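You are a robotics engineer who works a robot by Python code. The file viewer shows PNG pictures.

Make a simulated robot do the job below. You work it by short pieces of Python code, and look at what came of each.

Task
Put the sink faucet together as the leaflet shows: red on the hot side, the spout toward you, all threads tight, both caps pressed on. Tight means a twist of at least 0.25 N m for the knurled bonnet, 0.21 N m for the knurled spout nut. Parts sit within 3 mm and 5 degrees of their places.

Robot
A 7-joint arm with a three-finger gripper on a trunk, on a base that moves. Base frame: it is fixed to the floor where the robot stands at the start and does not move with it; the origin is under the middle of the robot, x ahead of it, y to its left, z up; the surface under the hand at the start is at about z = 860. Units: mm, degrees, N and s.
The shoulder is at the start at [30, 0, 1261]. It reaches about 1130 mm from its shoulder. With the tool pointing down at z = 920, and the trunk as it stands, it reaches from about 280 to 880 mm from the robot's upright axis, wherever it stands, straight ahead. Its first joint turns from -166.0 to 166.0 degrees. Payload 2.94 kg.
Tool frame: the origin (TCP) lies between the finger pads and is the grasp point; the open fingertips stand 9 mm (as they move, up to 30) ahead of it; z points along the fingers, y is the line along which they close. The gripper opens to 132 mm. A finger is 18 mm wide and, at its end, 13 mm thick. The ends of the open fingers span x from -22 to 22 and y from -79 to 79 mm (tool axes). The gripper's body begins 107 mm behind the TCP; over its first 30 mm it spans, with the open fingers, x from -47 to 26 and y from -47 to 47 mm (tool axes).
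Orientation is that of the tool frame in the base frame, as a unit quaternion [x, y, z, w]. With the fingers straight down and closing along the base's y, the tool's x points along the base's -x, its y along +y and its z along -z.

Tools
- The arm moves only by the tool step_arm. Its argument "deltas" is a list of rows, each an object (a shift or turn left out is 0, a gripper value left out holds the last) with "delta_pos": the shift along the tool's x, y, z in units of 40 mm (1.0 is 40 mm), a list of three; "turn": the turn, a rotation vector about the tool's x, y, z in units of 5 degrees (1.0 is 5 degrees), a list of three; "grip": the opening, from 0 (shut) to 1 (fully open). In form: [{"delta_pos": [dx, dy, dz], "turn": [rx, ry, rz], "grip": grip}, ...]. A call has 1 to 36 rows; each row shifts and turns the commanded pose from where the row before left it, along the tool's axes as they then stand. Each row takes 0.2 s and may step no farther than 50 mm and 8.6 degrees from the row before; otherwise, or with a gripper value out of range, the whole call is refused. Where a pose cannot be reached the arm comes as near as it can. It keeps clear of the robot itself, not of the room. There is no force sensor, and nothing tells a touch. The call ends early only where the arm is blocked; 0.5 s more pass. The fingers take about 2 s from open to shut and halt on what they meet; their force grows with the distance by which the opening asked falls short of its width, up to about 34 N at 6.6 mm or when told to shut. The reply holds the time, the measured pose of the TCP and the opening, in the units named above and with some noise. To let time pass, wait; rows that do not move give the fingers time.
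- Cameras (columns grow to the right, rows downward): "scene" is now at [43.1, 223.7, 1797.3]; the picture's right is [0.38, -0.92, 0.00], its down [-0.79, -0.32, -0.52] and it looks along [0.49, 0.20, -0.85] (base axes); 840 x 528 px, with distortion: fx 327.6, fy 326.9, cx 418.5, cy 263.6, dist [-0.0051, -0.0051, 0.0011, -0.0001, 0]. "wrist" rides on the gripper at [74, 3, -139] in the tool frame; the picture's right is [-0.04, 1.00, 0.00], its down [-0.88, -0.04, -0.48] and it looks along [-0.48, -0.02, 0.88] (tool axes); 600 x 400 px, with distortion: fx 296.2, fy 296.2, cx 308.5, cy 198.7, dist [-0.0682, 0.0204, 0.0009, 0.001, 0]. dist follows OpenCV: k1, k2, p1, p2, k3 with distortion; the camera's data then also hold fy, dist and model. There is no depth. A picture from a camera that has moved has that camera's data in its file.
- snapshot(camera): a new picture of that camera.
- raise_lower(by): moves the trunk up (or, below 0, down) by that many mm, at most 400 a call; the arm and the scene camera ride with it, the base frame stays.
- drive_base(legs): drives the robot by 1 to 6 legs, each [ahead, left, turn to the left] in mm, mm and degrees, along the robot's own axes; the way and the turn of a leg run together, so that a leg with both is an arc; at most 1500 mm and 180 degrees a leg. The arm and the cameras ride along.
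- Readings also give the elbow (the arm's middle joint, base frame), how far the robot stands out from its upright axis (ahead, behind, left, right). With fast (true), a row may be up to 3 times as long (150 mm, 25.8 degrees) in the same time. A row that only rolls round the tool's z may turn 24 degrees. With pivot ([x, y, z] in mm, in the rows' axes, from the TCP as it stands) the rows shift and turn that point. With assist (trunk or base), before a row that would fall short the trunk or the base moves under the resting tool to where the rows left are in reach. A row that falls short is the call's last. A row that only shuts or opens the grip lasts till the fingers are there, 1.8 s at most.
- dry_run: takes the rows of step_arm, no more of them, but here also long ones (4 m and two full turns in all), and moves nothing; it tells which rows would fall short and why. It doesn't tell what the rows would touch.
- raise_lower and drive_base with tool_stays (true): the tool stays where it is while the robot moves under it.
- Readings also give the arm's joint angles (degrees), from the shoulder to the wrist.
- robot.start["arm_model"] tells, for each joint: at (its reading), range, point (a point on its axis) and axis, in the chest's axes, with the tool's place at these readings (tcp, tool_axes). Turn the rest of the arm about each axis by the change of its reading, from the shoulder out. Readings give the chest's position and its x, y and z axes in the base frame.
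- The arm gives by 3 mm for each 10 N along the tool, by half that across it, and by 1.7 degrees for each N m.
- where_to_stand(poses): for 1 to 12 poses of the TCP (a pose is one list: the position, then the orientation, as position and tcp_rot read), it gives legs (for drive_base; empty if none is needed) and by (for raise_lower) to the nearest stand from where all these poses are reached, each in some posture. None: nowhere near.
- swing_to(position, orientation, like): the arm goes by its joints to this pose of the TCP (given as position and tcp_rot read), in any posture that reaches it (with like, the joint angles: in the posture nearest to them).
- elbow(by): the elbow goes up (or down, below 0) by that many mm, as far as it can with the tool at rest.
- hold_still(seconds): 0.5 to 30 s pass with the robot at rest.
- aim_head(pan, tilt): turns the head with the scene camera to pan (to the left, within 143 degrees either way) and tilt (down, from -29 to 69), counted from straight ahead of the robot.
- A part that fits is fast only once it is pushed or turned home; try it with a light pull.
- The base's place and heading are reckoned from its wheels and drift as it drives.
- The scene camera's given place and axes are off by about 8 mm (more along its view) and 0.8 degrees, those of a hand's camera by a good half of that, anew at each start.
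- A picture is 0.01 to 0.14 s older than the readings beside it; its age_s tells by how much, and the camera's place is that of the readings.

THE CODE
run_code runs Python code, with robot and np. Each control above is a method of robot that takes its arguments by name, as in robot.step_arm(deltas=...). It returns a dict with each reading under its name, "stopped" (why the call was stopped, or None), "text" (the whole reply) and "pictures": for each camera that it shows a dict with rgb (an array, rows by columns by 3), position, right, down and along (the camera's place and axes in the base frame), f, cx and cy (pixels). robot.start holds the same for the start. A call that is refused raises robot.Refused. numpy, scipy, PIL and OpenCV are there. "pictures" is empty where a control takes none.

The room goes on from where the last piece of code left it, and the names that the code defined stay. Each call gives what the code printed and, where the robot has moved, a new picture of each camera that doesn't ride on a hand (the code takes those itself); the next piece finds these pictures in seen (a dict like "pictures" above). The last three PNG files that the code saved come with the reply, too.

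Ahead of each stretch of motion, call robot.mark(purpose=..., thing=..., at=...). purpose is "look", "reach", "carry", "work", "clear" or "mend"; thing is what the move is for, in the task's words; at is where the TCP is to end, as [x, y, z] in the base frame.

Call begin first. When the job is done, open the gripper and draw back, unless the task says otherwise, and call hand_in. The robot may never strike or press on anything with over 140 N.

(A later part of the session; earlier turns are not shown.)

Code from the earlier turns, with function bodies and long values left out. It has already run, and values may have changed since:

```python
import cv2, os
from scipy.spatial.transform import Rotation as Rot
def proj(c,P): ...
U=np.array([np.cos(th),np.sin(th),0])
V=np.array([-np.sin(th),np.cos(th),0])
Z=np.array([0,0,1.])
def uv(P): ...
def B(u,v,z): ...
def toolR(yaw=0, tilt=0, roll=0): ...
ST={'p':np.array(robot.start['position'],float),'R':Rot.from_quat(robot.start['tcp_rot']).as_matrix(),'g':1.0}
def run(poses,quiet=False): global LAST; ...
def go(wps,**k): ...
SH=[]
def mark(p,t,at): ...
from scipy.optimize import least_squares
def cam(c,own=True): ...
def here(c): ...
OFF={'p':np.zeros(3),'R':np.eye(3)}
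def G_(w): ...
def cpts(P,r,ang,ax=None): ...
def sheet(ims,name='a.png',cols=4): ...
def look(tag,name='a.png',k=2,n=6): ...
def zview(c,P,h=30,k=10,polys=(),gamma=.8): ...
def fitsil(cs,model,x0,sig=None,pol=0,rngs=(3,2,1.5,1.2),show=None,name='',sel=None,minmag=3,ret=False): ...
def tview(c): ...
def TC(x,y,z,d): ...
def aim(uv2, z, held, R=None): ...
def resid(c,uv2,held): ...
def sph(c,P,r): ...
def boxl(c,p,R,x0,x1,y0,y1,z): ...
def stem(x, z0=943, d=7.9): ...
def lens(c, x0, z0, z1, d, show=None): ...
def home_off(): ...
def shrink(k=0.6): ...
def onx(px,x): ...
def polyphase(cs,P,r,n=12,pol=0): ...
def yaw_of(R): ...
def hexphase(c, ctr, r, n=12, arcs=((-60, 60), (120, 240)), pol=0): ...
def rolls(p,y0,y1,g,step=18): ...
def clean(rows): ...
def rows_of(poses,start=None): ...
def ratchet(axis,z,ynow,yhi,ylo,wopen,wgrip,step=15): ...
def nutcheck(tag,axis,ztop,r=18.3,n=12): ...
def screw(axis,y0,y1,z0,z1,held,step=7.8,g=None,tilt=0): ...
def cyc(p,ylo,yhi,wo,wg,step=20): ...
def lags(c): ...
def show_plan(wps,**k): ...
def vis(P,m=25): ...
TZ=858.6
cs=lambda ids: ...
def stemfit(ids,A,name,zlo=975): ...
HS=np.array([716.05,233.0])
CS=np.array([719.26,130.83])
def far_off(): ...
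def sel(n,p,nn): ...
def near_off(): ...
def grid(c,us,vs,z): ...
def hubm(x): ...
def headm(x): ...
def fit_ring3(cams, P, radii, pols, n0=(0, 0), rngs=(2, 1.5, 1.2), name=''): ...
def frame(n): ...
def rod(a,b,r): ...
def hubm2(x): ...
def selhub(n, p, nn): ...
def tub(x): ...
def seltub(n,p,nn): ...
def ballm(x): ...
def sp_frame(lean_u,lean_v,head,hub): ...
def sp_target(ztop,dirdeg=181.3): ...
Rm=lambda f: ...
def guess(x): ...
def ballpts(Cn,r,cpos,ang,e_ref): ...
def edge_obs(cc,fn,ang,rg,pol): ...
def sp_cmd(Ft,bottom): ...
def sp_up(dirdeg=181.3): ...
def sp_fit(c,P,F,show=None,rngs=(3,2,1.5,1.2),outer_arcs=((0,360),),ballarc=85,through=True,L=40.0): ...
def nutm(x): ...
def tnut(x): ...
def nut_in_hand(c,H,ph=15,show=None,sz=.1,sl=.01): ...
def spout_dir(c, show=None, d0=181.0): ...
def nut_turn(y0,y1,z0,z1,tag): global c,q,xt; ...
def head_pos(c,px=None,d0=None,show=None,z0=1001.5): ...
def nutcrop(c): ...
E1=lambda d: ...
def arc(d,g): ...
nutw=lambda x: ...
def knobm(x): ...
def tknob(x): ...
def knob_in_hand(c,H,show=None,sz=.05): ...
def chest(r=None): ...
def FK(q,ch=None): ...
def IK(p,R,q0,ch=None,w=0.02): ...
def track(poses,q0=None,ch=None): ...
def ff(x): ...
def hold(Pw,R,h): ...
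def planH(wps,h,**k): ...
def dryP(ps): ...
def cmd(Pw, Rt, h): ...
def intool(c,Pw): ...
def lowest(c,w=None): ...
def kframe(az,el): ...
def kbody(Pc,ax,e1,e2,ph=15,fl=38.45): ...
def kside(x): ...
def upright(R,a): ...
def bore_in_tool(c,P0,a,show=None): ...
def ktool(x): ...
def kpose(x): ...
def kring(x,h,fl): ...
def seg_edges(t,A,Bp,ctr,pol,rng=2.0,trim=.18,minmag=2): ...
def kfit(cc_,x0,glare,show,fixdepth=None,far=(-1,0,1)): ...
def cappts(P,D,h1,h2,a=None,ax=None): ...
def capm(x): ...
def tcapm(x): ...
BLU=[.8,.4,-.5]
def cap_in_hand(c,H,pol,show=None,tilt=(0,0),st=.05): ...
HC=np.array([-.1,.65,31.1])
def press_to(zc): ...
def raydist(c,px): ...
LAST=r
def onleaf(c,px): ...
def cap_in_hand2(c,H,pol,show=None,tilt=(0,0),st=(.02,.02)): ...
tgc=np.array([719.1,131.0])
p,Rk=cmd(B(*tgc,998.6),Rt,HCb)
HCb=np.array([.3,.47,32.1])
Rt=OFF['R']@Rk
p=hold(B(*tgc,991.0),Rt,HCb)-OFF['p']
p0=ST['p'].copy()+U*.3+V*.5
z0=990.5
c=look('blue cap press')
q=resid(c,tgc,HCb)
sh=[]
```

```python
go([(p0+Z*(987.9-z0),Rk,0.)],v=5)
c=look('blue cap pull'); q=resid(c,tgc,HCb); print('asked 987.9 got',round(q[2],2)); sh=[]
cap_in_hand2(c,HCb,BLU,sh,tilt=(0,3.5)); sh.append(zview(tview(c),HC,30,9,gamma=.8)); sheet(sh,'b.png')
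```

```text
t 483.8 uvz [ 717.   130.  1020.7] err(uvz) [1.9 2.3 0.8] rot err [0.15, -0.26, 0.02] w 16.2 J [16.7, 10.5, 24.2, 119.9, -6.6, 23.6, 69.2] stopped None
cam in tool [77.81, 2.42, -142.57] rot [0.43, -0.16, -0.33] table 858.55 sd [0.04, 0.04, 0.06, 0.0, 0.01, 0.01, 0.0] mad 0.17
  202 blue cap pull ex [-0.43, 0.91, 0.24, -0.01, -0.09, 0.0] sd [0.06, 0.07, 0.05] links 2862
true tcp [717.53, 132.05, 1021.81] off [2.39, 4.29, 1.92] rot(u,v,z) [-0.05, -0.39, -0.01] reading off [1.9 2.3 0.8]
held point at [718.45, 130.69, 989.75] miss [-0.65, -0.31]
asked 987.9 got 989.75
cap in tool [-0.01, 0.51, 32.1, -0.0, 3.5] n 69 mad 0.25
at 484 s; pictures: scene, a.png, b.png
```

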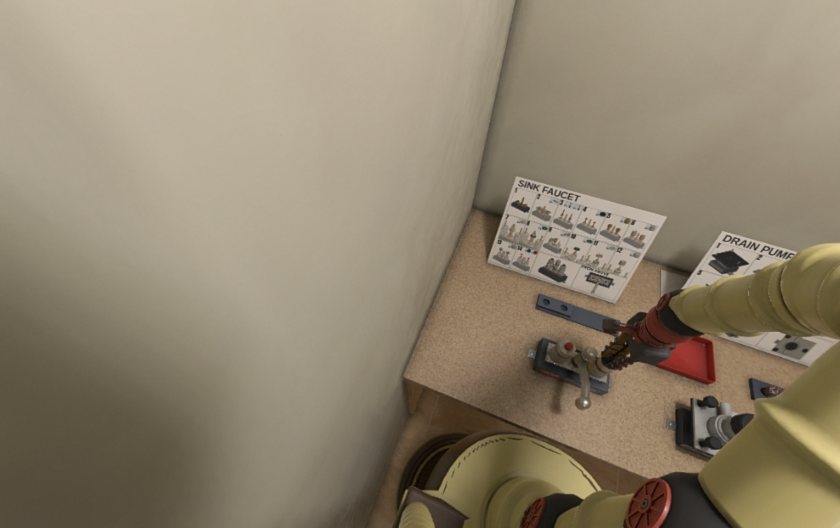

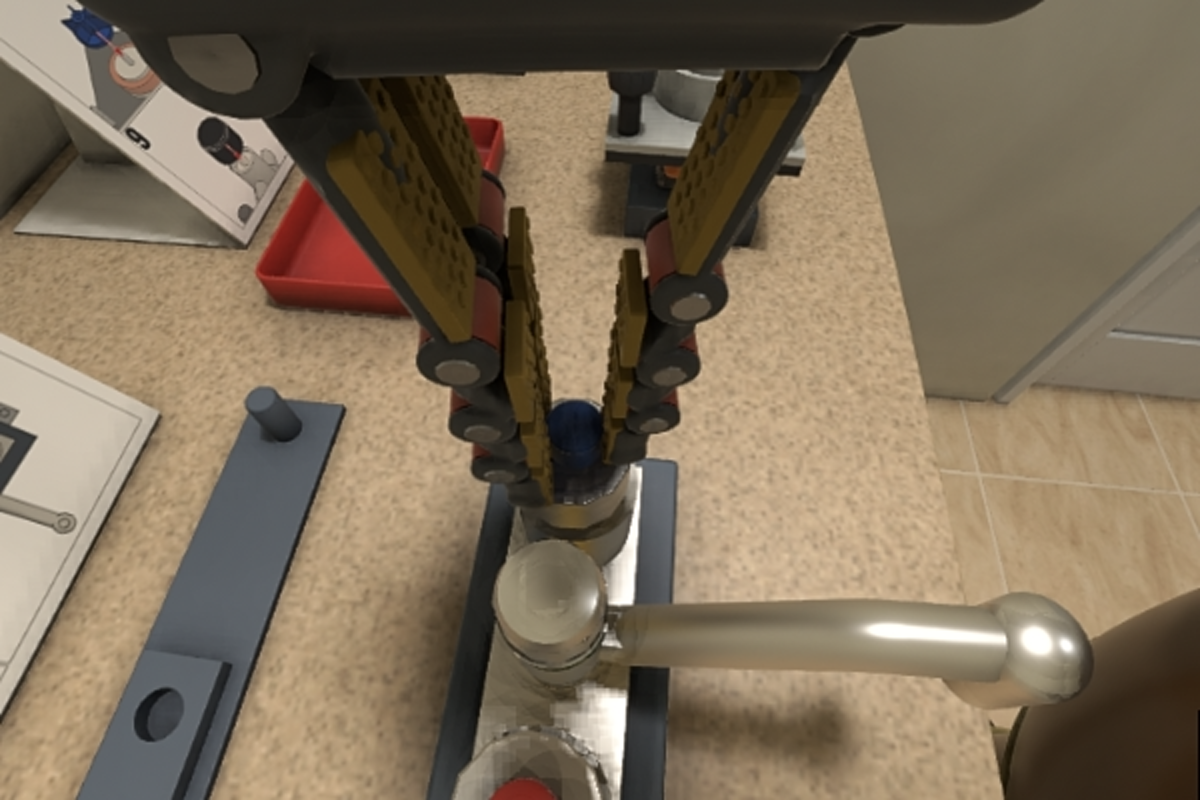

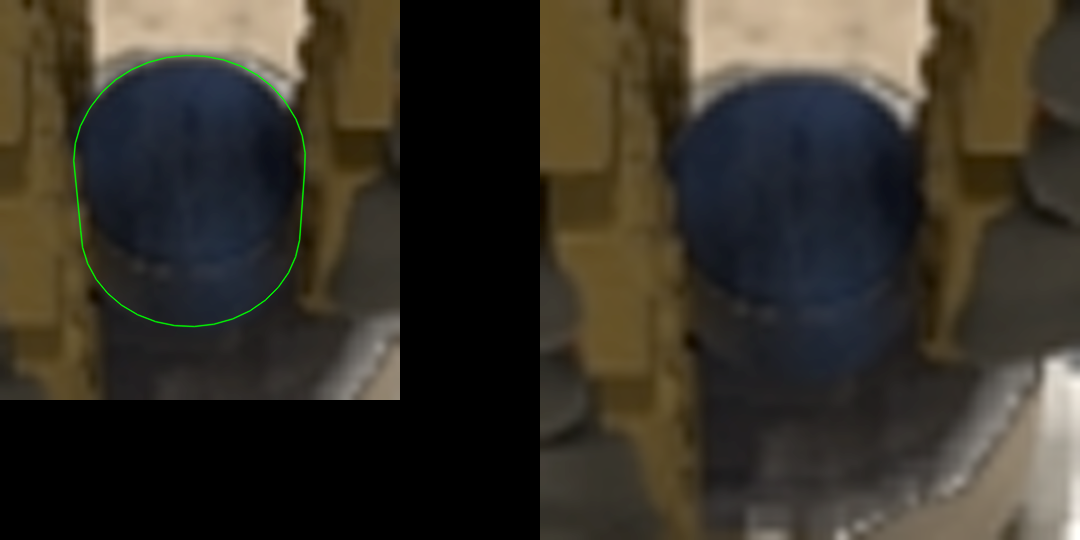

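```python
mark('mend','blue cap',B(*tgc,1018))
p0=p0+U*.5+V*.2
go([(p0+Z*(976.0-z0),Rk,0.)],v=3)
c=look('blue cap press 2'); q=resid(c,tgc,HCb); print('asked 976 got',round(q[2],2),'force ~',round((q[2]-976.9)/.3,1),[round(z_+TZ,1) for z_ in lowest(c)]); sh=[]
cap_in_hand2(c,HCb,BLU,sh,tilt=(0,3.5)); sh.append(zview(tview(c),HC,30,9,gamma=.7)); sh.append(zview(tview(SH[201]),HC,30,9,gamma=.7)); sheet(sh,'b.png')
```

```text
t 485.1 uvz [ 716.8  131.  1017.3] err(uvz) [1.1 3.  9.3] rot err [0.15, -0.26, 0.02] w 16.2 J [16.4, 11.4, 24.5, 119.1, -7.0, 23.4, 69.8] stopped None
cam in tool [77.81, 2.43, -142.58] rot [0.43, -0.16, -0.33] table 858.55 sd [0.04, 0.04, 0.06, 0.0, 0.01, 0.01, 0.0] mad 0.17
  203 blue cap press 2 ex [0.13, 1.46, -0.11, -0.1, -0.05, -0.04] sd [0.06, 0.06, 0.06] links 3034
true tcp [718.3, 131.93, 1017.27] off [2.66, 3.98, 9.27] rot(u,v,z) [-0.11, -0.29, -0.0] reading off [1.1 3.  9.3]
held point at [719.16, 130.55, 985.2] miss [0.06, -0.45]
asked 976 got 985.2 force ~ 27.7 [np.float64(987.2), np.float64(989.6), np.float64(987.8), np.float64(988.8)]
cap in tool [0.2, 0.42, 32.1, 0.0, 3.5] n 89 mad 0.22
at 485 s; pictures: scene, a.png, b.png
```

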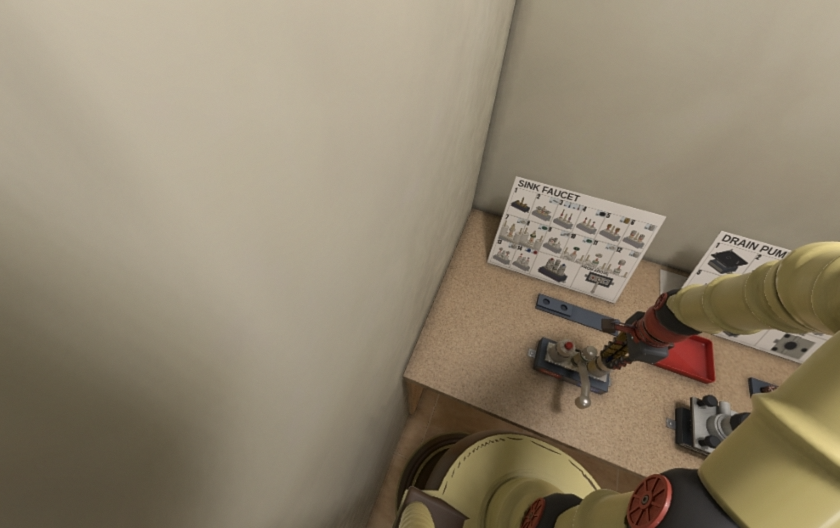

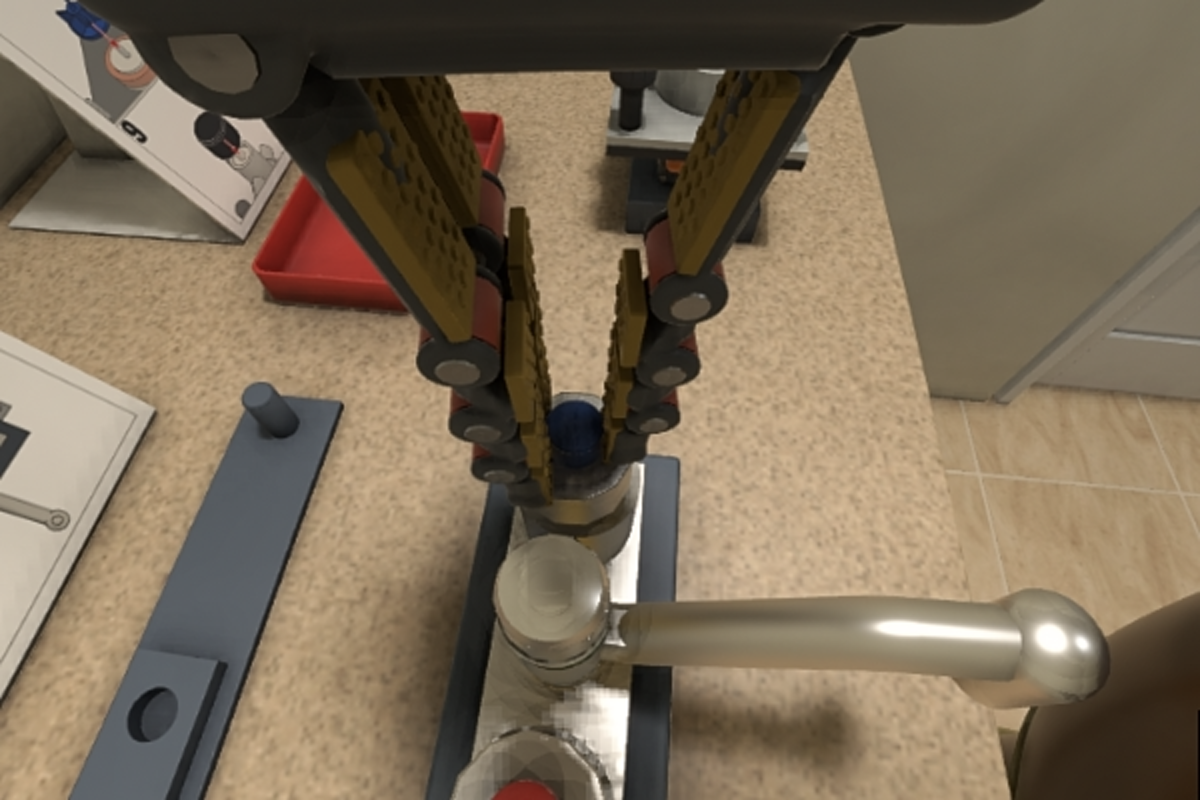

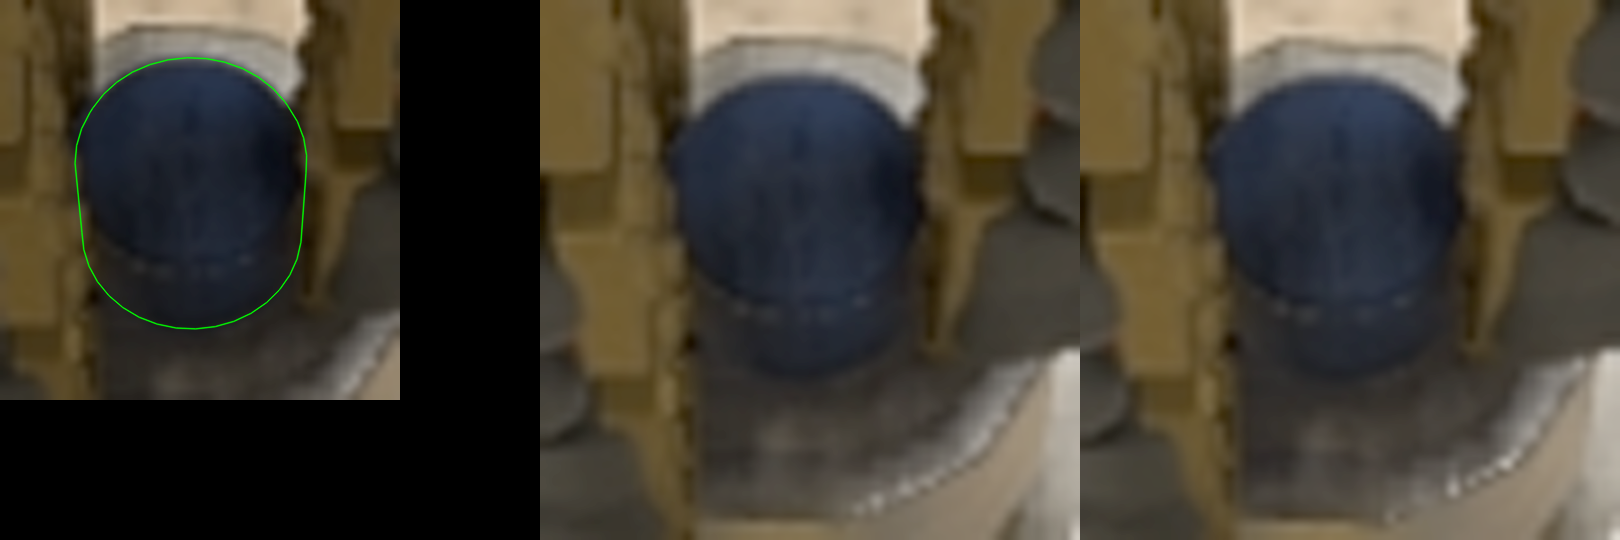

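```python
go([(p0+Z*(984.8-z0),Rk,0.)],v=4)
c=look('blue cap pull 2'); q=resid(c,tgc,HCb); print('asked 984.8 got',round(q[2],2)); sh=[]
cap_in_hand2(c,HCb,BLU,sh,tilt=(0,3.5)); sh.append(zview(tview(c),HC,30,9,gamma=.7)); sh.append(zview(tview(SH[203]),HC,30,9,gamma=.7)); sheet(sh,'b.png')
for i in range(199,c['id']+1): print(i,np.round(uv(here(SH[i])[0]),2).tolist())
```

```text
t 486.1 uvz [ 717.1  131.3 1017.5] err(uvz) [1.4 3.3 0.7] rot err [0.09, -0.11, -0.03] w 16.2 J [16.5, 11.1, 24.5, 119.4, -6.8, 23.6, 69.6] stopped None
cam in tool [77.82, 2.44, -142.58] rot [0.43, -0.16, -0.33] table 858.55 sd [0.04, 0.04, 0.06, 0.0, 0.01, 0.01, 0.0] mad 0.17
  204 blue cap pull 2 ex [0.58, 1.14, -0.25, -0.01, -0.08, 0.01] sd [0.06, 0.06, 0.05] links 3101
true tcp [718.7, 132.18, 1017.48] off [3.05, 4.22, 0.69] rot(u,v,z) [-0.04, -0.12, 0.01] reading off [1.4 3.3 0.7]
held point at [719.47, 130.84, 985.42] miss [0.37, -0.16]
asked 984.8 got 985.42
cap in tool [0.22, 0.4, 32.1, -0.0, 3.5] n 88 mad 0.27
199 [719.33, 132.16, 1029.46]
200 [717.86, 131.58, 1022.58]
201 [718.2, 131.92, 1017.83]
202 [717.5, 132.02, 1021.82]
203 [718.29, 131.93, 1017.27]
204 [718.7, 132.18, 1017.48]
at 486 s; pictures: scene, a.png, b.png
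```

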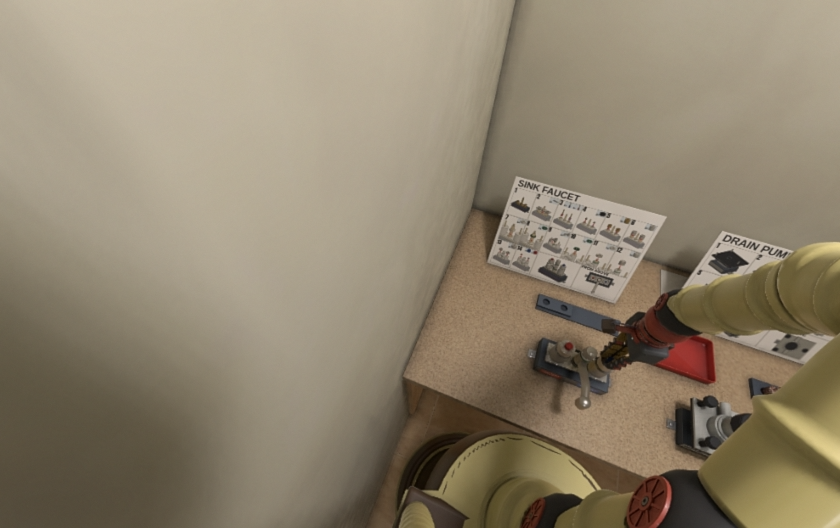

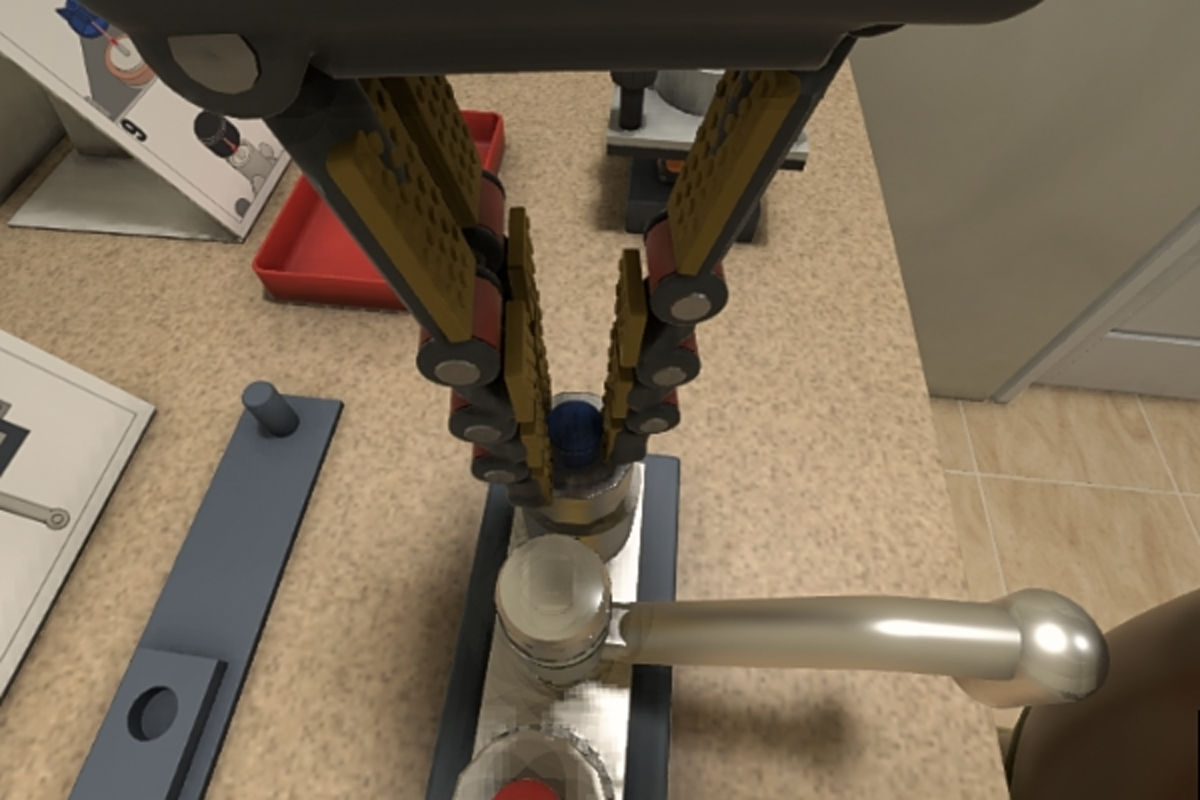

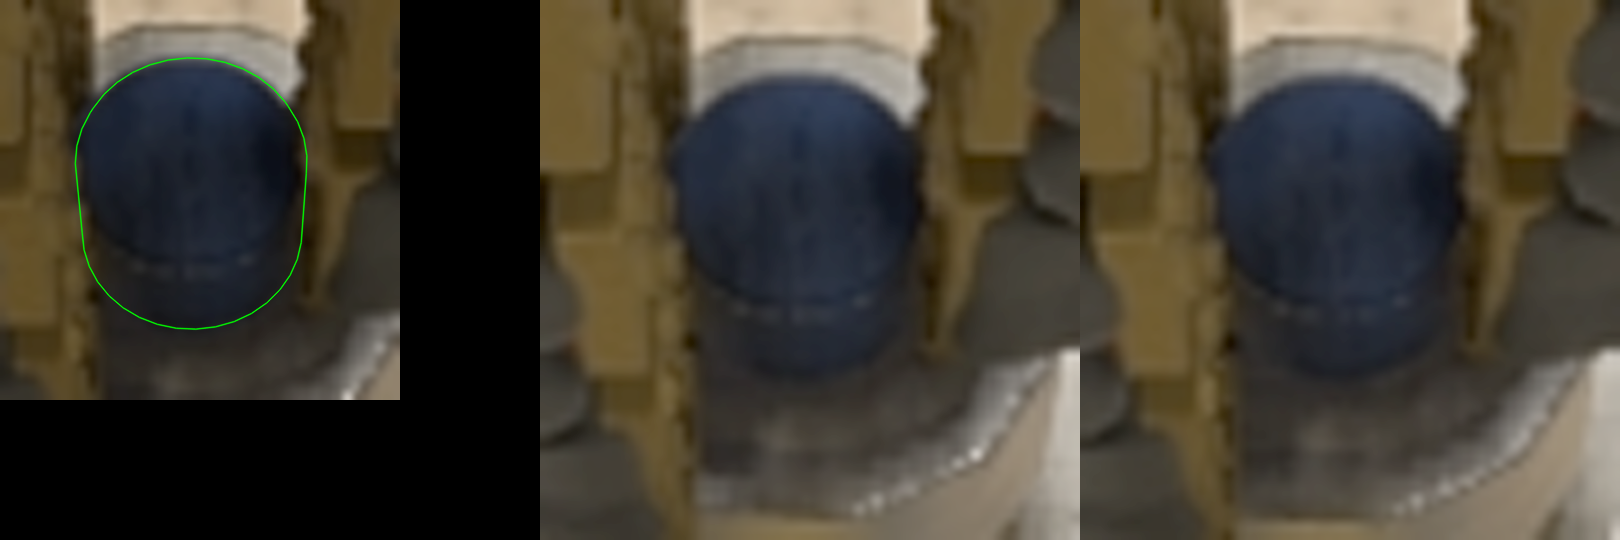

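```python
run([(p0+Z*(985.5-z0),Rk,0.),(p0+Z*(986.1-z0),Rk,0.)])
c=look('blue cap pull 3'); q=resid(c,tgc,HCb); print('asked 986.1 got',round(q[2],2)); sh=[]
cap_in_hand2(c,HCb,BLU,sh,tilt=(0,3.5)); sh.append(zview(tview(c),HC,30,9,gamma=.7)); sh.append(zview(tview(SH[204]),HC,30,9,gamma=.7)); sheet(sh,'b.png')
for i in range(199,c['id']+1): print(i,np.round(uv(here(SH[i])[0]),2).tolist())
```

```text
t 486.9 uvz [ 718.   130.6 1020.9] err(uvz) [2.3 2.7 2.8] rot err [0.2, -0.16, -0.03] w 16.2 J [16.6, 10.8, 24.4, 119.5, -6.6, 23.7, 69.3] stopped None
cam in tool [77.83, 2.44, -142.58] rot [0.43, -0.16, -0.33] table 858.55 sd [0.04, 0.04, 0.06, 0.0, 0.01, 0.01, 0.0] mad 0.17
  205 blue cap pull 3 ex [0.31, 1.45, -0.45, -0.01, -0.02, -0.02] sd [0.06, 0.07, 0.05] links 3300
true tcp [718.2, 132.06, 1019.7] off [2.56, 4.11, 1.6] rot(u,v,z) [0.02, -0.22, -0.03] reading off [2.3 2.7 2.8]
held point at [719.03, 130.76, 987.63] miss [-0.07, -0.24]
asked 986.1 got 987.63
cap in tool [0.15, 0.48, 32.1, -0.0, 3.5] n 78 mad 0.25
199 [719.32, 132.14, 1029.47]
200 [717.85, 131.57, 1022.58]
201 [718.2, 131.91, 1017.84]
202 [717.49, 132.0, 1021.83]
203 [718.28, 131.91, 1017.28]
204 [718.69, 132.17, 1017.5]
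205 [718.2, 132.06, 1019.7]
at 487 s; pictures: scene, a.png, b.png
```

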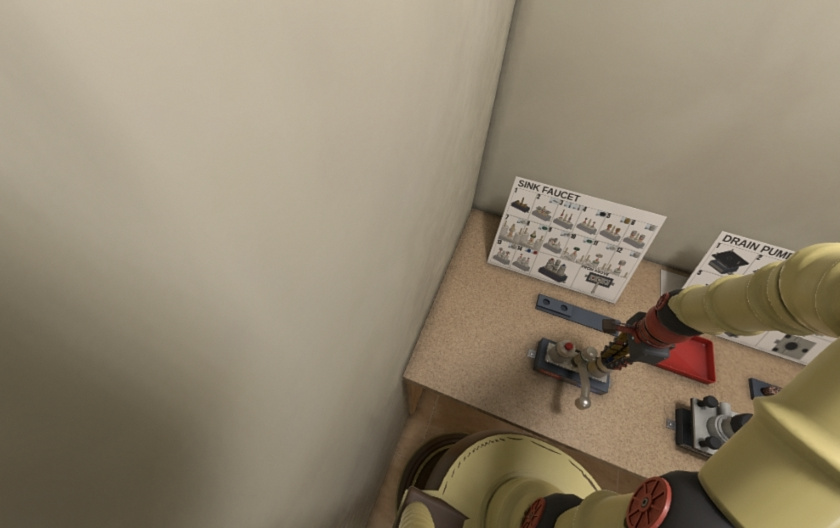

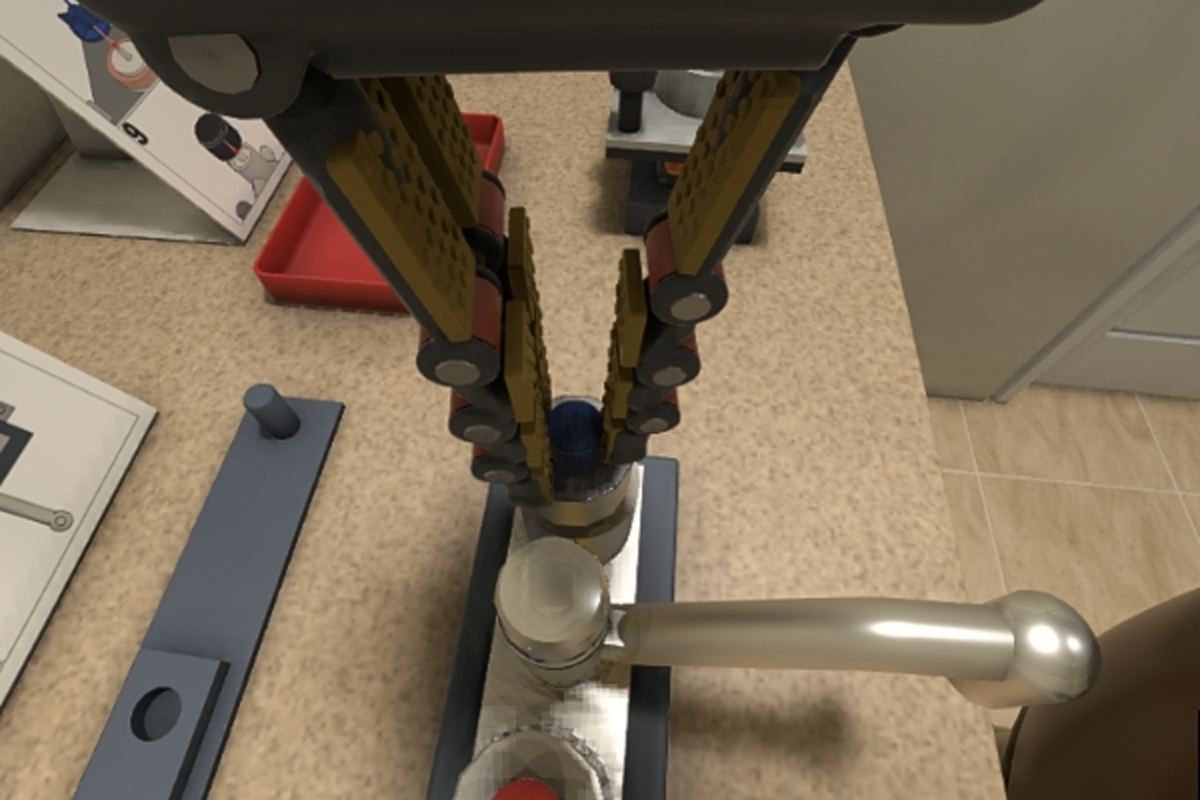

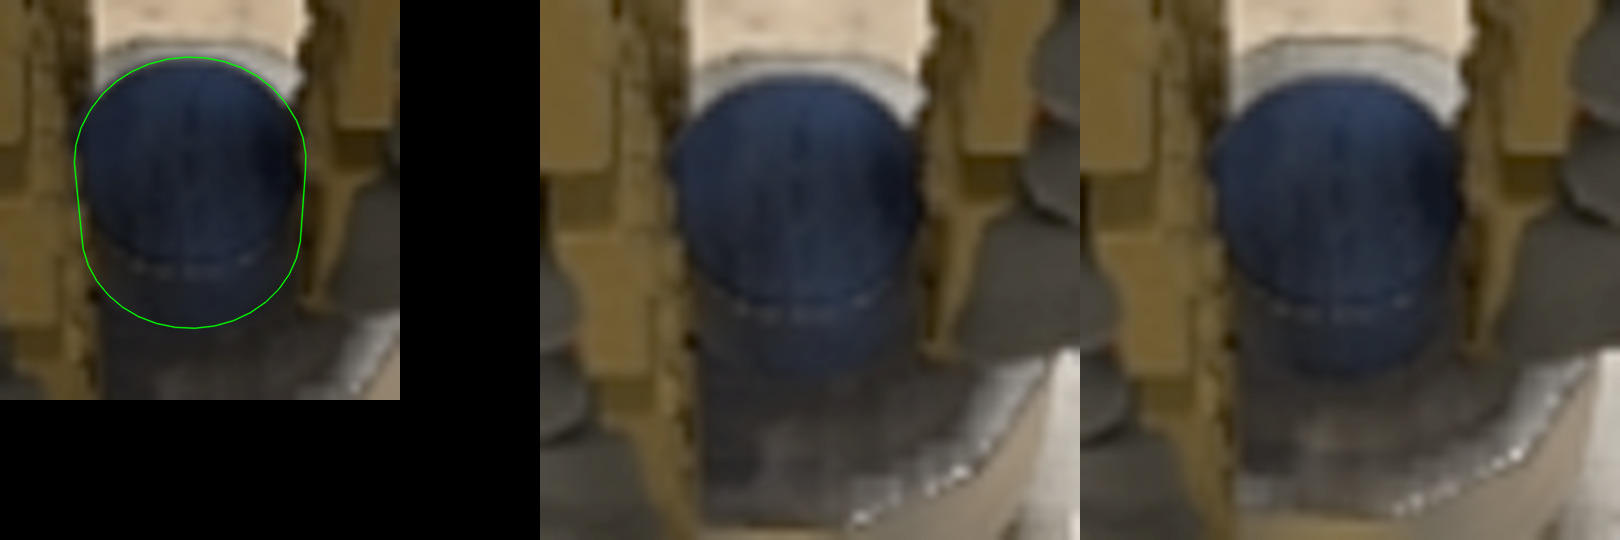

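```python
a=np.radians(np.arange(0,361,10))
def tipview(i,S,zt,h=14,k=14):
    cc=cam(SH[i]); return zview(cc,B(*S,zt-3),h,k,[proj(cc,cpts(B(*S,zt),2.6,a))],gamma=1)
def lab(im,t):
    im=np.ascontiguousarray(im); cv2.putText(im,t,(5,22),0,.7,(255,255,0),2); return im
ids_c=[165,166,167,168,178,181,183,189,192,198]; ids_h=[165,166,167,168,170,173,175,182,183,186]
for i in range(158,170): print(i,SH[i]['tag'],np.round(uv(cam(SH[i])['position'])).tolist() if SH[i]['cam']=='wrist' else '')
def safe(i,S,z):
    try:
        q=proj(cam(SH[i]),B(*S,z))
        if 14<q[0]<586 and 14<q[1]<386: return [lab(tipview(i,S,z),str(i))]
    except Exception as e: pass
    return []
sheet(sum([safe(i,CS[:2],996.1) for i in ids_c],[]),'a.png',cols=5)
sheet(sum([safe(i,HS[:2],995.8) for i in ids_h],[]),'b.png',cols=5)
```

```text
158 spout squared [555.0, 181.0, 1154.0]
159 spout let go [555.0, 181.0, 1155.0]
160 at knob1 [677.0, 431.0, 1043.0]
161 knob1 held [676.0, 433.0, 1041.0]
162 knob1 over cold [714.0, 209.0, 1183.0]
163 knob1 entering [716.0, 209.0, 1168.0]
164 knob1 down [717.0, 210.0, 1141.0]
165 knob1 released [718.0, 209.0, 1139.0]
166 at knob2 [565.0, 574.0, 1040.0]
167 knob2 held [564.0, 572.0, 1041.0]
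168 knob2 over hot [706.0, 310.0, 1181.0]
169 knob dropped scene
at 487 s; pictures: a.png, b.png
```

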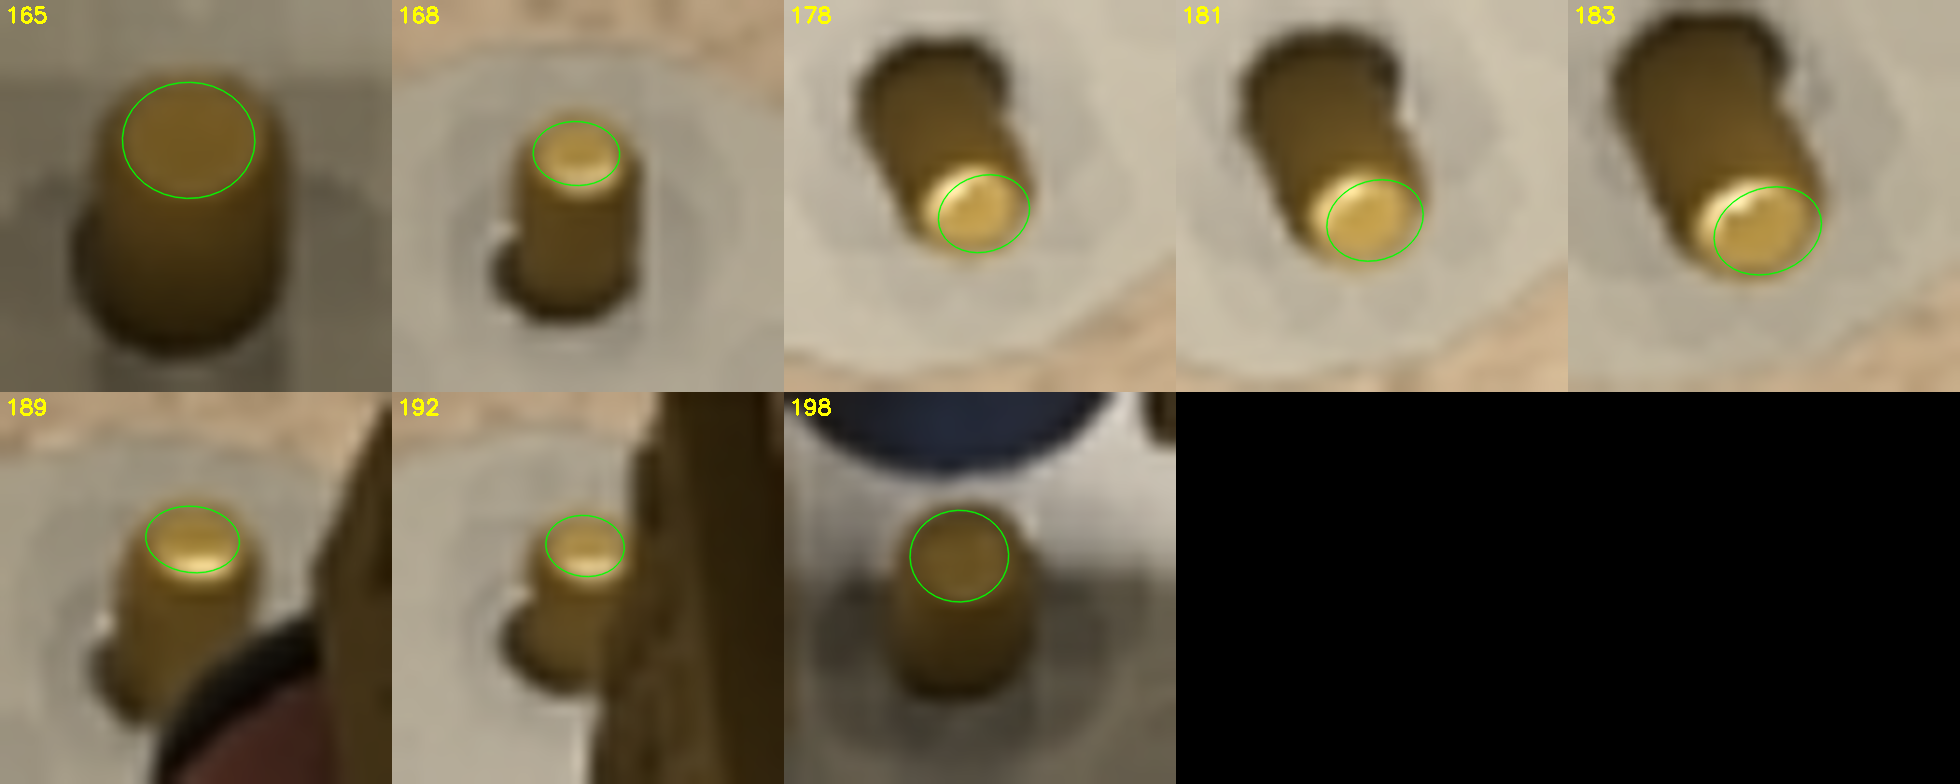

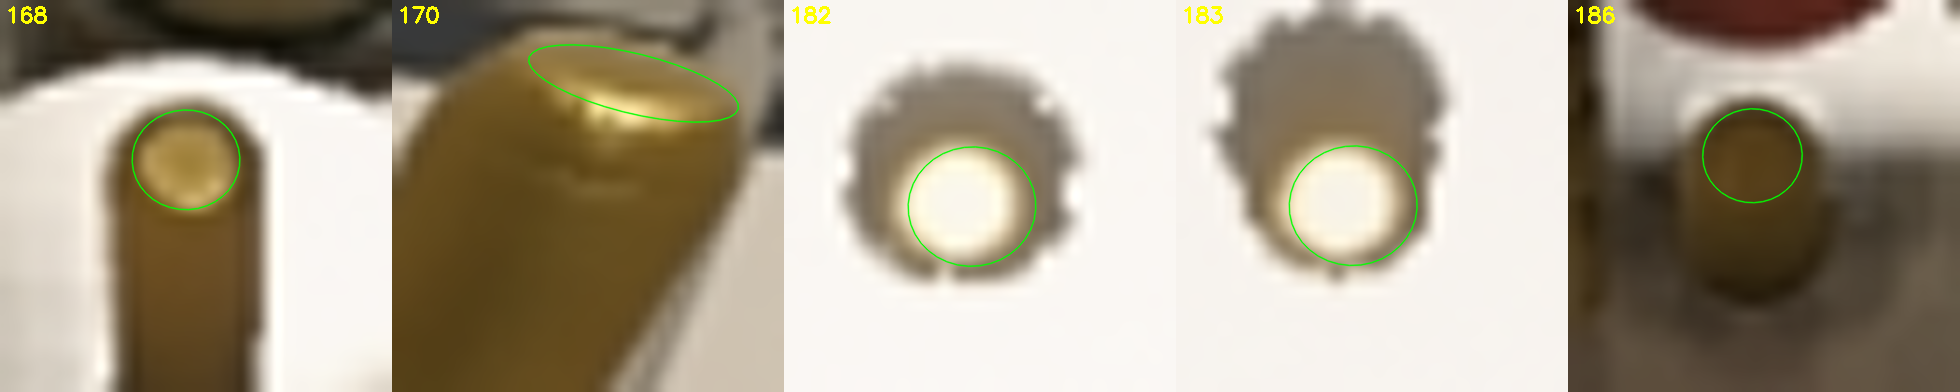

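```python
def topring(x,fl=38.2):
    return cpts(B(x[0],x[1],x[2]),fl/2/np.cos(np.pi/12),np.radians(x[3]+30*np.arange(13)))
def topfit(ids,x0,show=None,name=''):
    C_=cs(ids); x=np.r_[x0,38.2]
    for rg in (2.,1.5,1.2):
        obs=[]
        for t in C_:
            R_=topring(x,x[4]); ct=proj(t,R_[:12].mean(0))
            for k in range(12):
                e,nn=seg_edges(t,R_[k],R_[k+1],ct,0,rg,minmag=4)
                if len(e): obs.append((t,k,e,nn))
        def f(x):
            R_=topring(x,x[4]); out=[]
            for t,k,e,nn in obs:
                r_=proj(t,R_[k:k+2]); d=r_[1]-r_[0]; n2=np.array([d[1],-d[0]]); n2/=np.linalg.norm(n2); n2*=np.sign(n2@nn); out.append((e-r_[0])@n2)
            return np.concatenate(out)
        s=least_squares(f,x,loss='cauchy',f_scale=.3); x=s.x
    print(name,np.round(x,2).tolist(),len(s.fun),np.median(np.abs(s.fun)).round(2))
    if show is not None:
        for i,t in zip(ids,C_): show.append(lab(zview(t,B(*x[:3]),38,5,[proj(t,topring(x,x[4]))],gamma=1),str(i)))
    return x,np.median(np.abs(s.fun))
sh=[]
best=min((topfit([165,168,178,183,189,198],[*CS[:2],986.1,ph],name='cold') for ph in (0,10,20)),key=lambda t:t[1])[0]
topfit([165,168,178,183,189,198],best[:4],sh,'cold best'); sheet(sh,'a.png',cols=5)
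sh=[]
best=min((topfit([183,186,192,198],[*HS[:2],986.1,ph],name='hot') for ph in (0,10,20)),key=lambda t:t[1])[0]
topfit([183,186,192,198],best[:4],sh,'hot best'); sheet(sh,'b.png',cols=5)
```

```text
cold [719.51, 131.32, 985.6, -10.98, 37.85] 692 0.2
cold [719.5, 131.33, 985.61, 19.02, 37.84] 683 0.2
cold [719.51, 131.34, 985.62, 19.04, 37.83] 683 0.2
cold best [719.5, 131.34, 985.61, 19.03, 37.83] 681 0.2
hot [715.8, 233.57, 985.9, 9.27, 37.78] 467 0.19
hot [715.79, 233.57, 985.9, 9.18, 37.78] 464 0.19
hot [715.78, 233.57, 985.88, 9.17, 37.78] 470 0.2
hot best [715.79, 233.58, 985.91, 9.17, 37.78] 467 0.19
at 487 s; pictures: a.png, b.png
```

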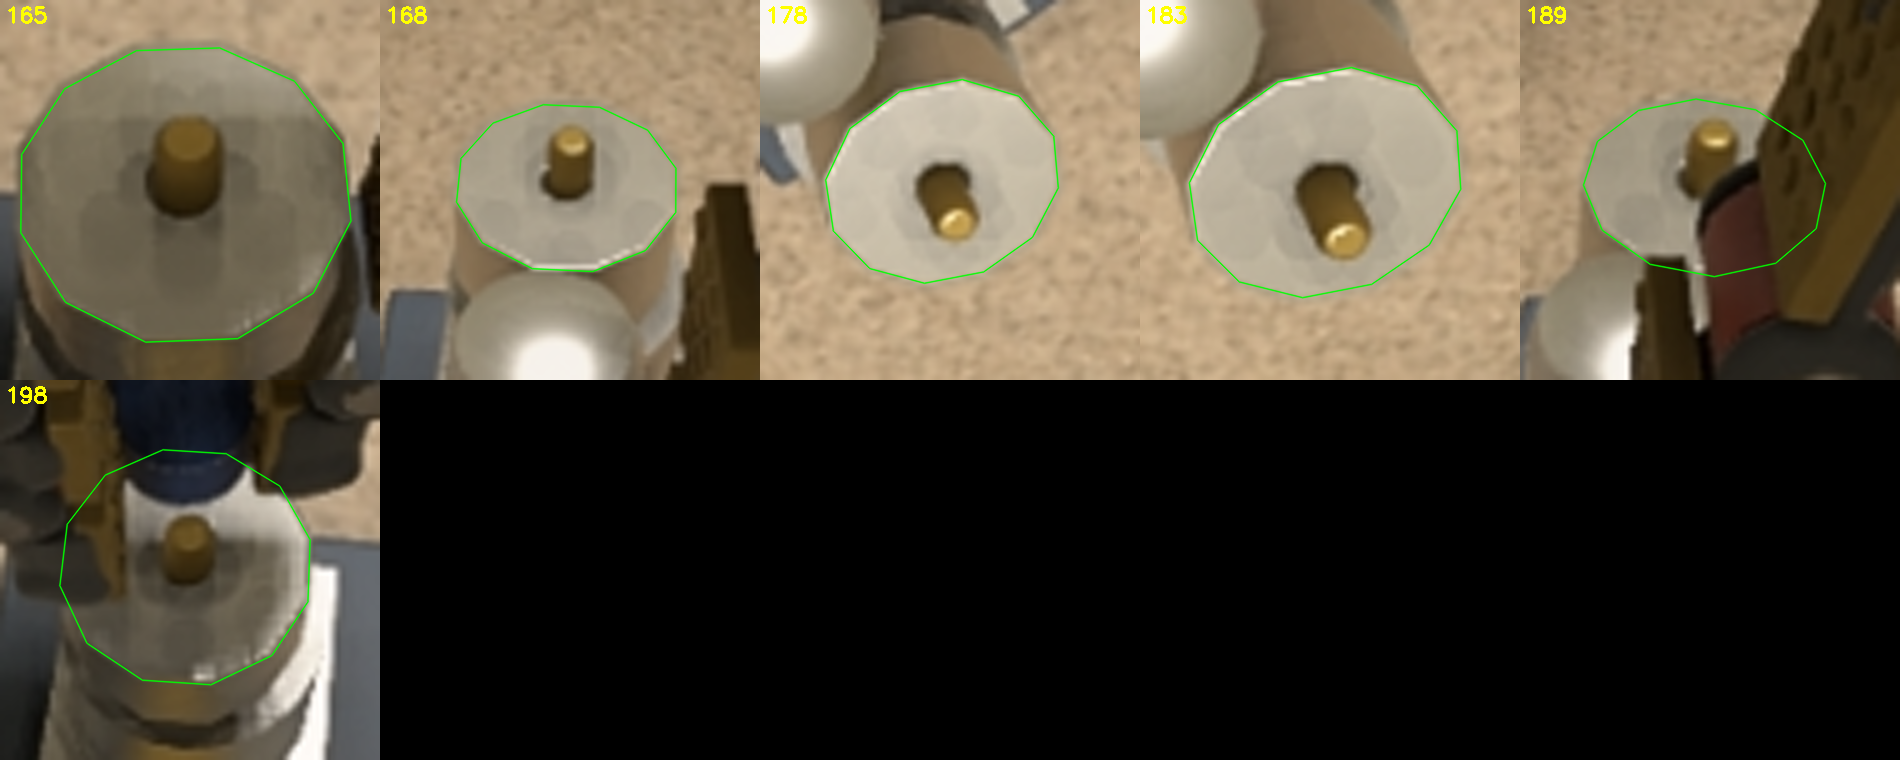

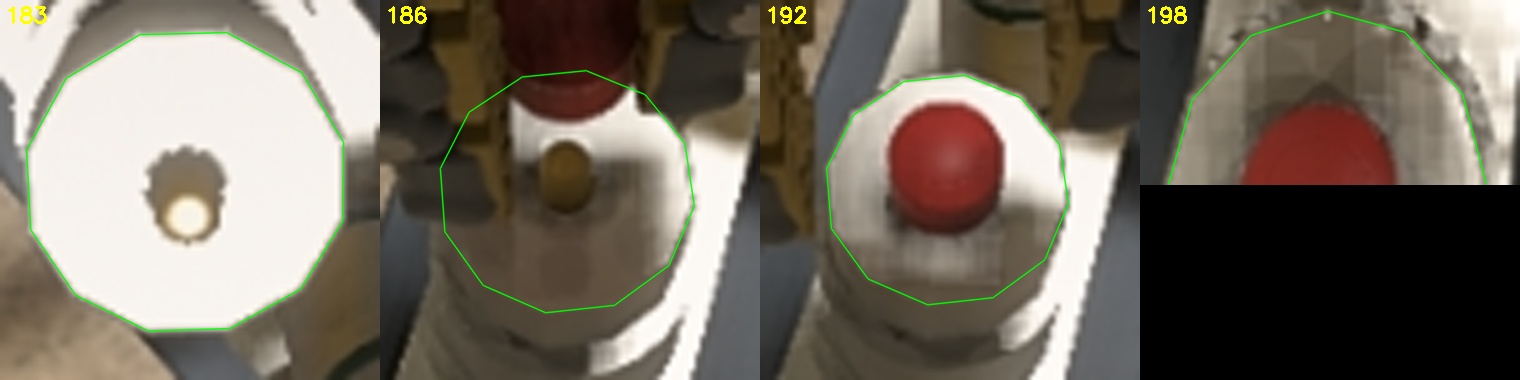

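```python
OFF['p']=B(2.7,4.15,0.9)-B(0,0,0)
tgc=np.array([719.2,131.1]); Rt=toolR(-80,0)
pv,Rv=cmd(B(*tgc,986.2),Rt,(0,.6,31.3))
pc=ST['p'].copy()
run([(pc,Rk,G_(25))],quiet=True); print(LAST['width'])
run([((pc+pv)/2,ST['R']@Rot.from_rotvec(Rot.from_matrix(ST['R'].T@Rv).as_rotvec()/2).as_matrix(),G_(25)),(pv,Rv,G_(25))])
c=look('blue cap free on stem'); sh=[]
def capz(x): return cappts(B(x[0],x[1],x[2]),17.6,11.5,15.1)
def capuv(z): return lambda x:cappts(B(x[0],x[1],z),17.6,11.5,15.1)
for z in (985.7,986.7,988.5): fitsil([cam(c)],capuv(z),tgc,sig=[5,5],pol=BLU,show=sh,name='blue at z=%.1f'%z,rngs=(2,1.5,1.2))
sh=sh[:1]+[zview(cam(c),B(*tgc,990),30,9,gamma=.7)]; sheet(sh,'b.png'); print([round(z_+TZ,1) for z_ in lowest(c)])
```

```text
24.3
t 488.7 uvz [ 718.6  129.8 1018.2] err(uvz) [2.7 3.  1.6] rot err [0.04, -0.38, -0.04] w 24.3 J [18.4, 11.9, 23.8, 118.6, 0.0, 25.4, 61.5] stopped None
cam in tool [77.83, 2.44, -142.58] rot [0.43, -0.16, -0.33] table 858.55 sd [0.04, 0.04, 0.06, 0.0, 0.01, 0.01, 0.0] mad 0.17
  206 blue cap free on stem ex [0.18, -0.04, 0.12, 0.07, 0.06, 0.1] sd [0.06, 0.07, 0.05] links 3102
true tcp [718.76, 130.32, 1017.96] off [2.85, 3.48, 1.36] rot(u,v,z) [-0.06, -0.28, 0.07] reading off [2.7 3.  1.6]
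blue at z=985.7 [718.87, 130.64] n 91 mad 0.25
blue at z=986.7 [718.8, 131.18] n 88 mad 0.19
blue at z=988.5 [718.68, 132.06] n 88 mad 0.09
[np.float64(988.4), np.float64(988.4), np.float64(988.4), np.float64(988.4)]
at 489 s; pictures: scene, a.png, b.png
```

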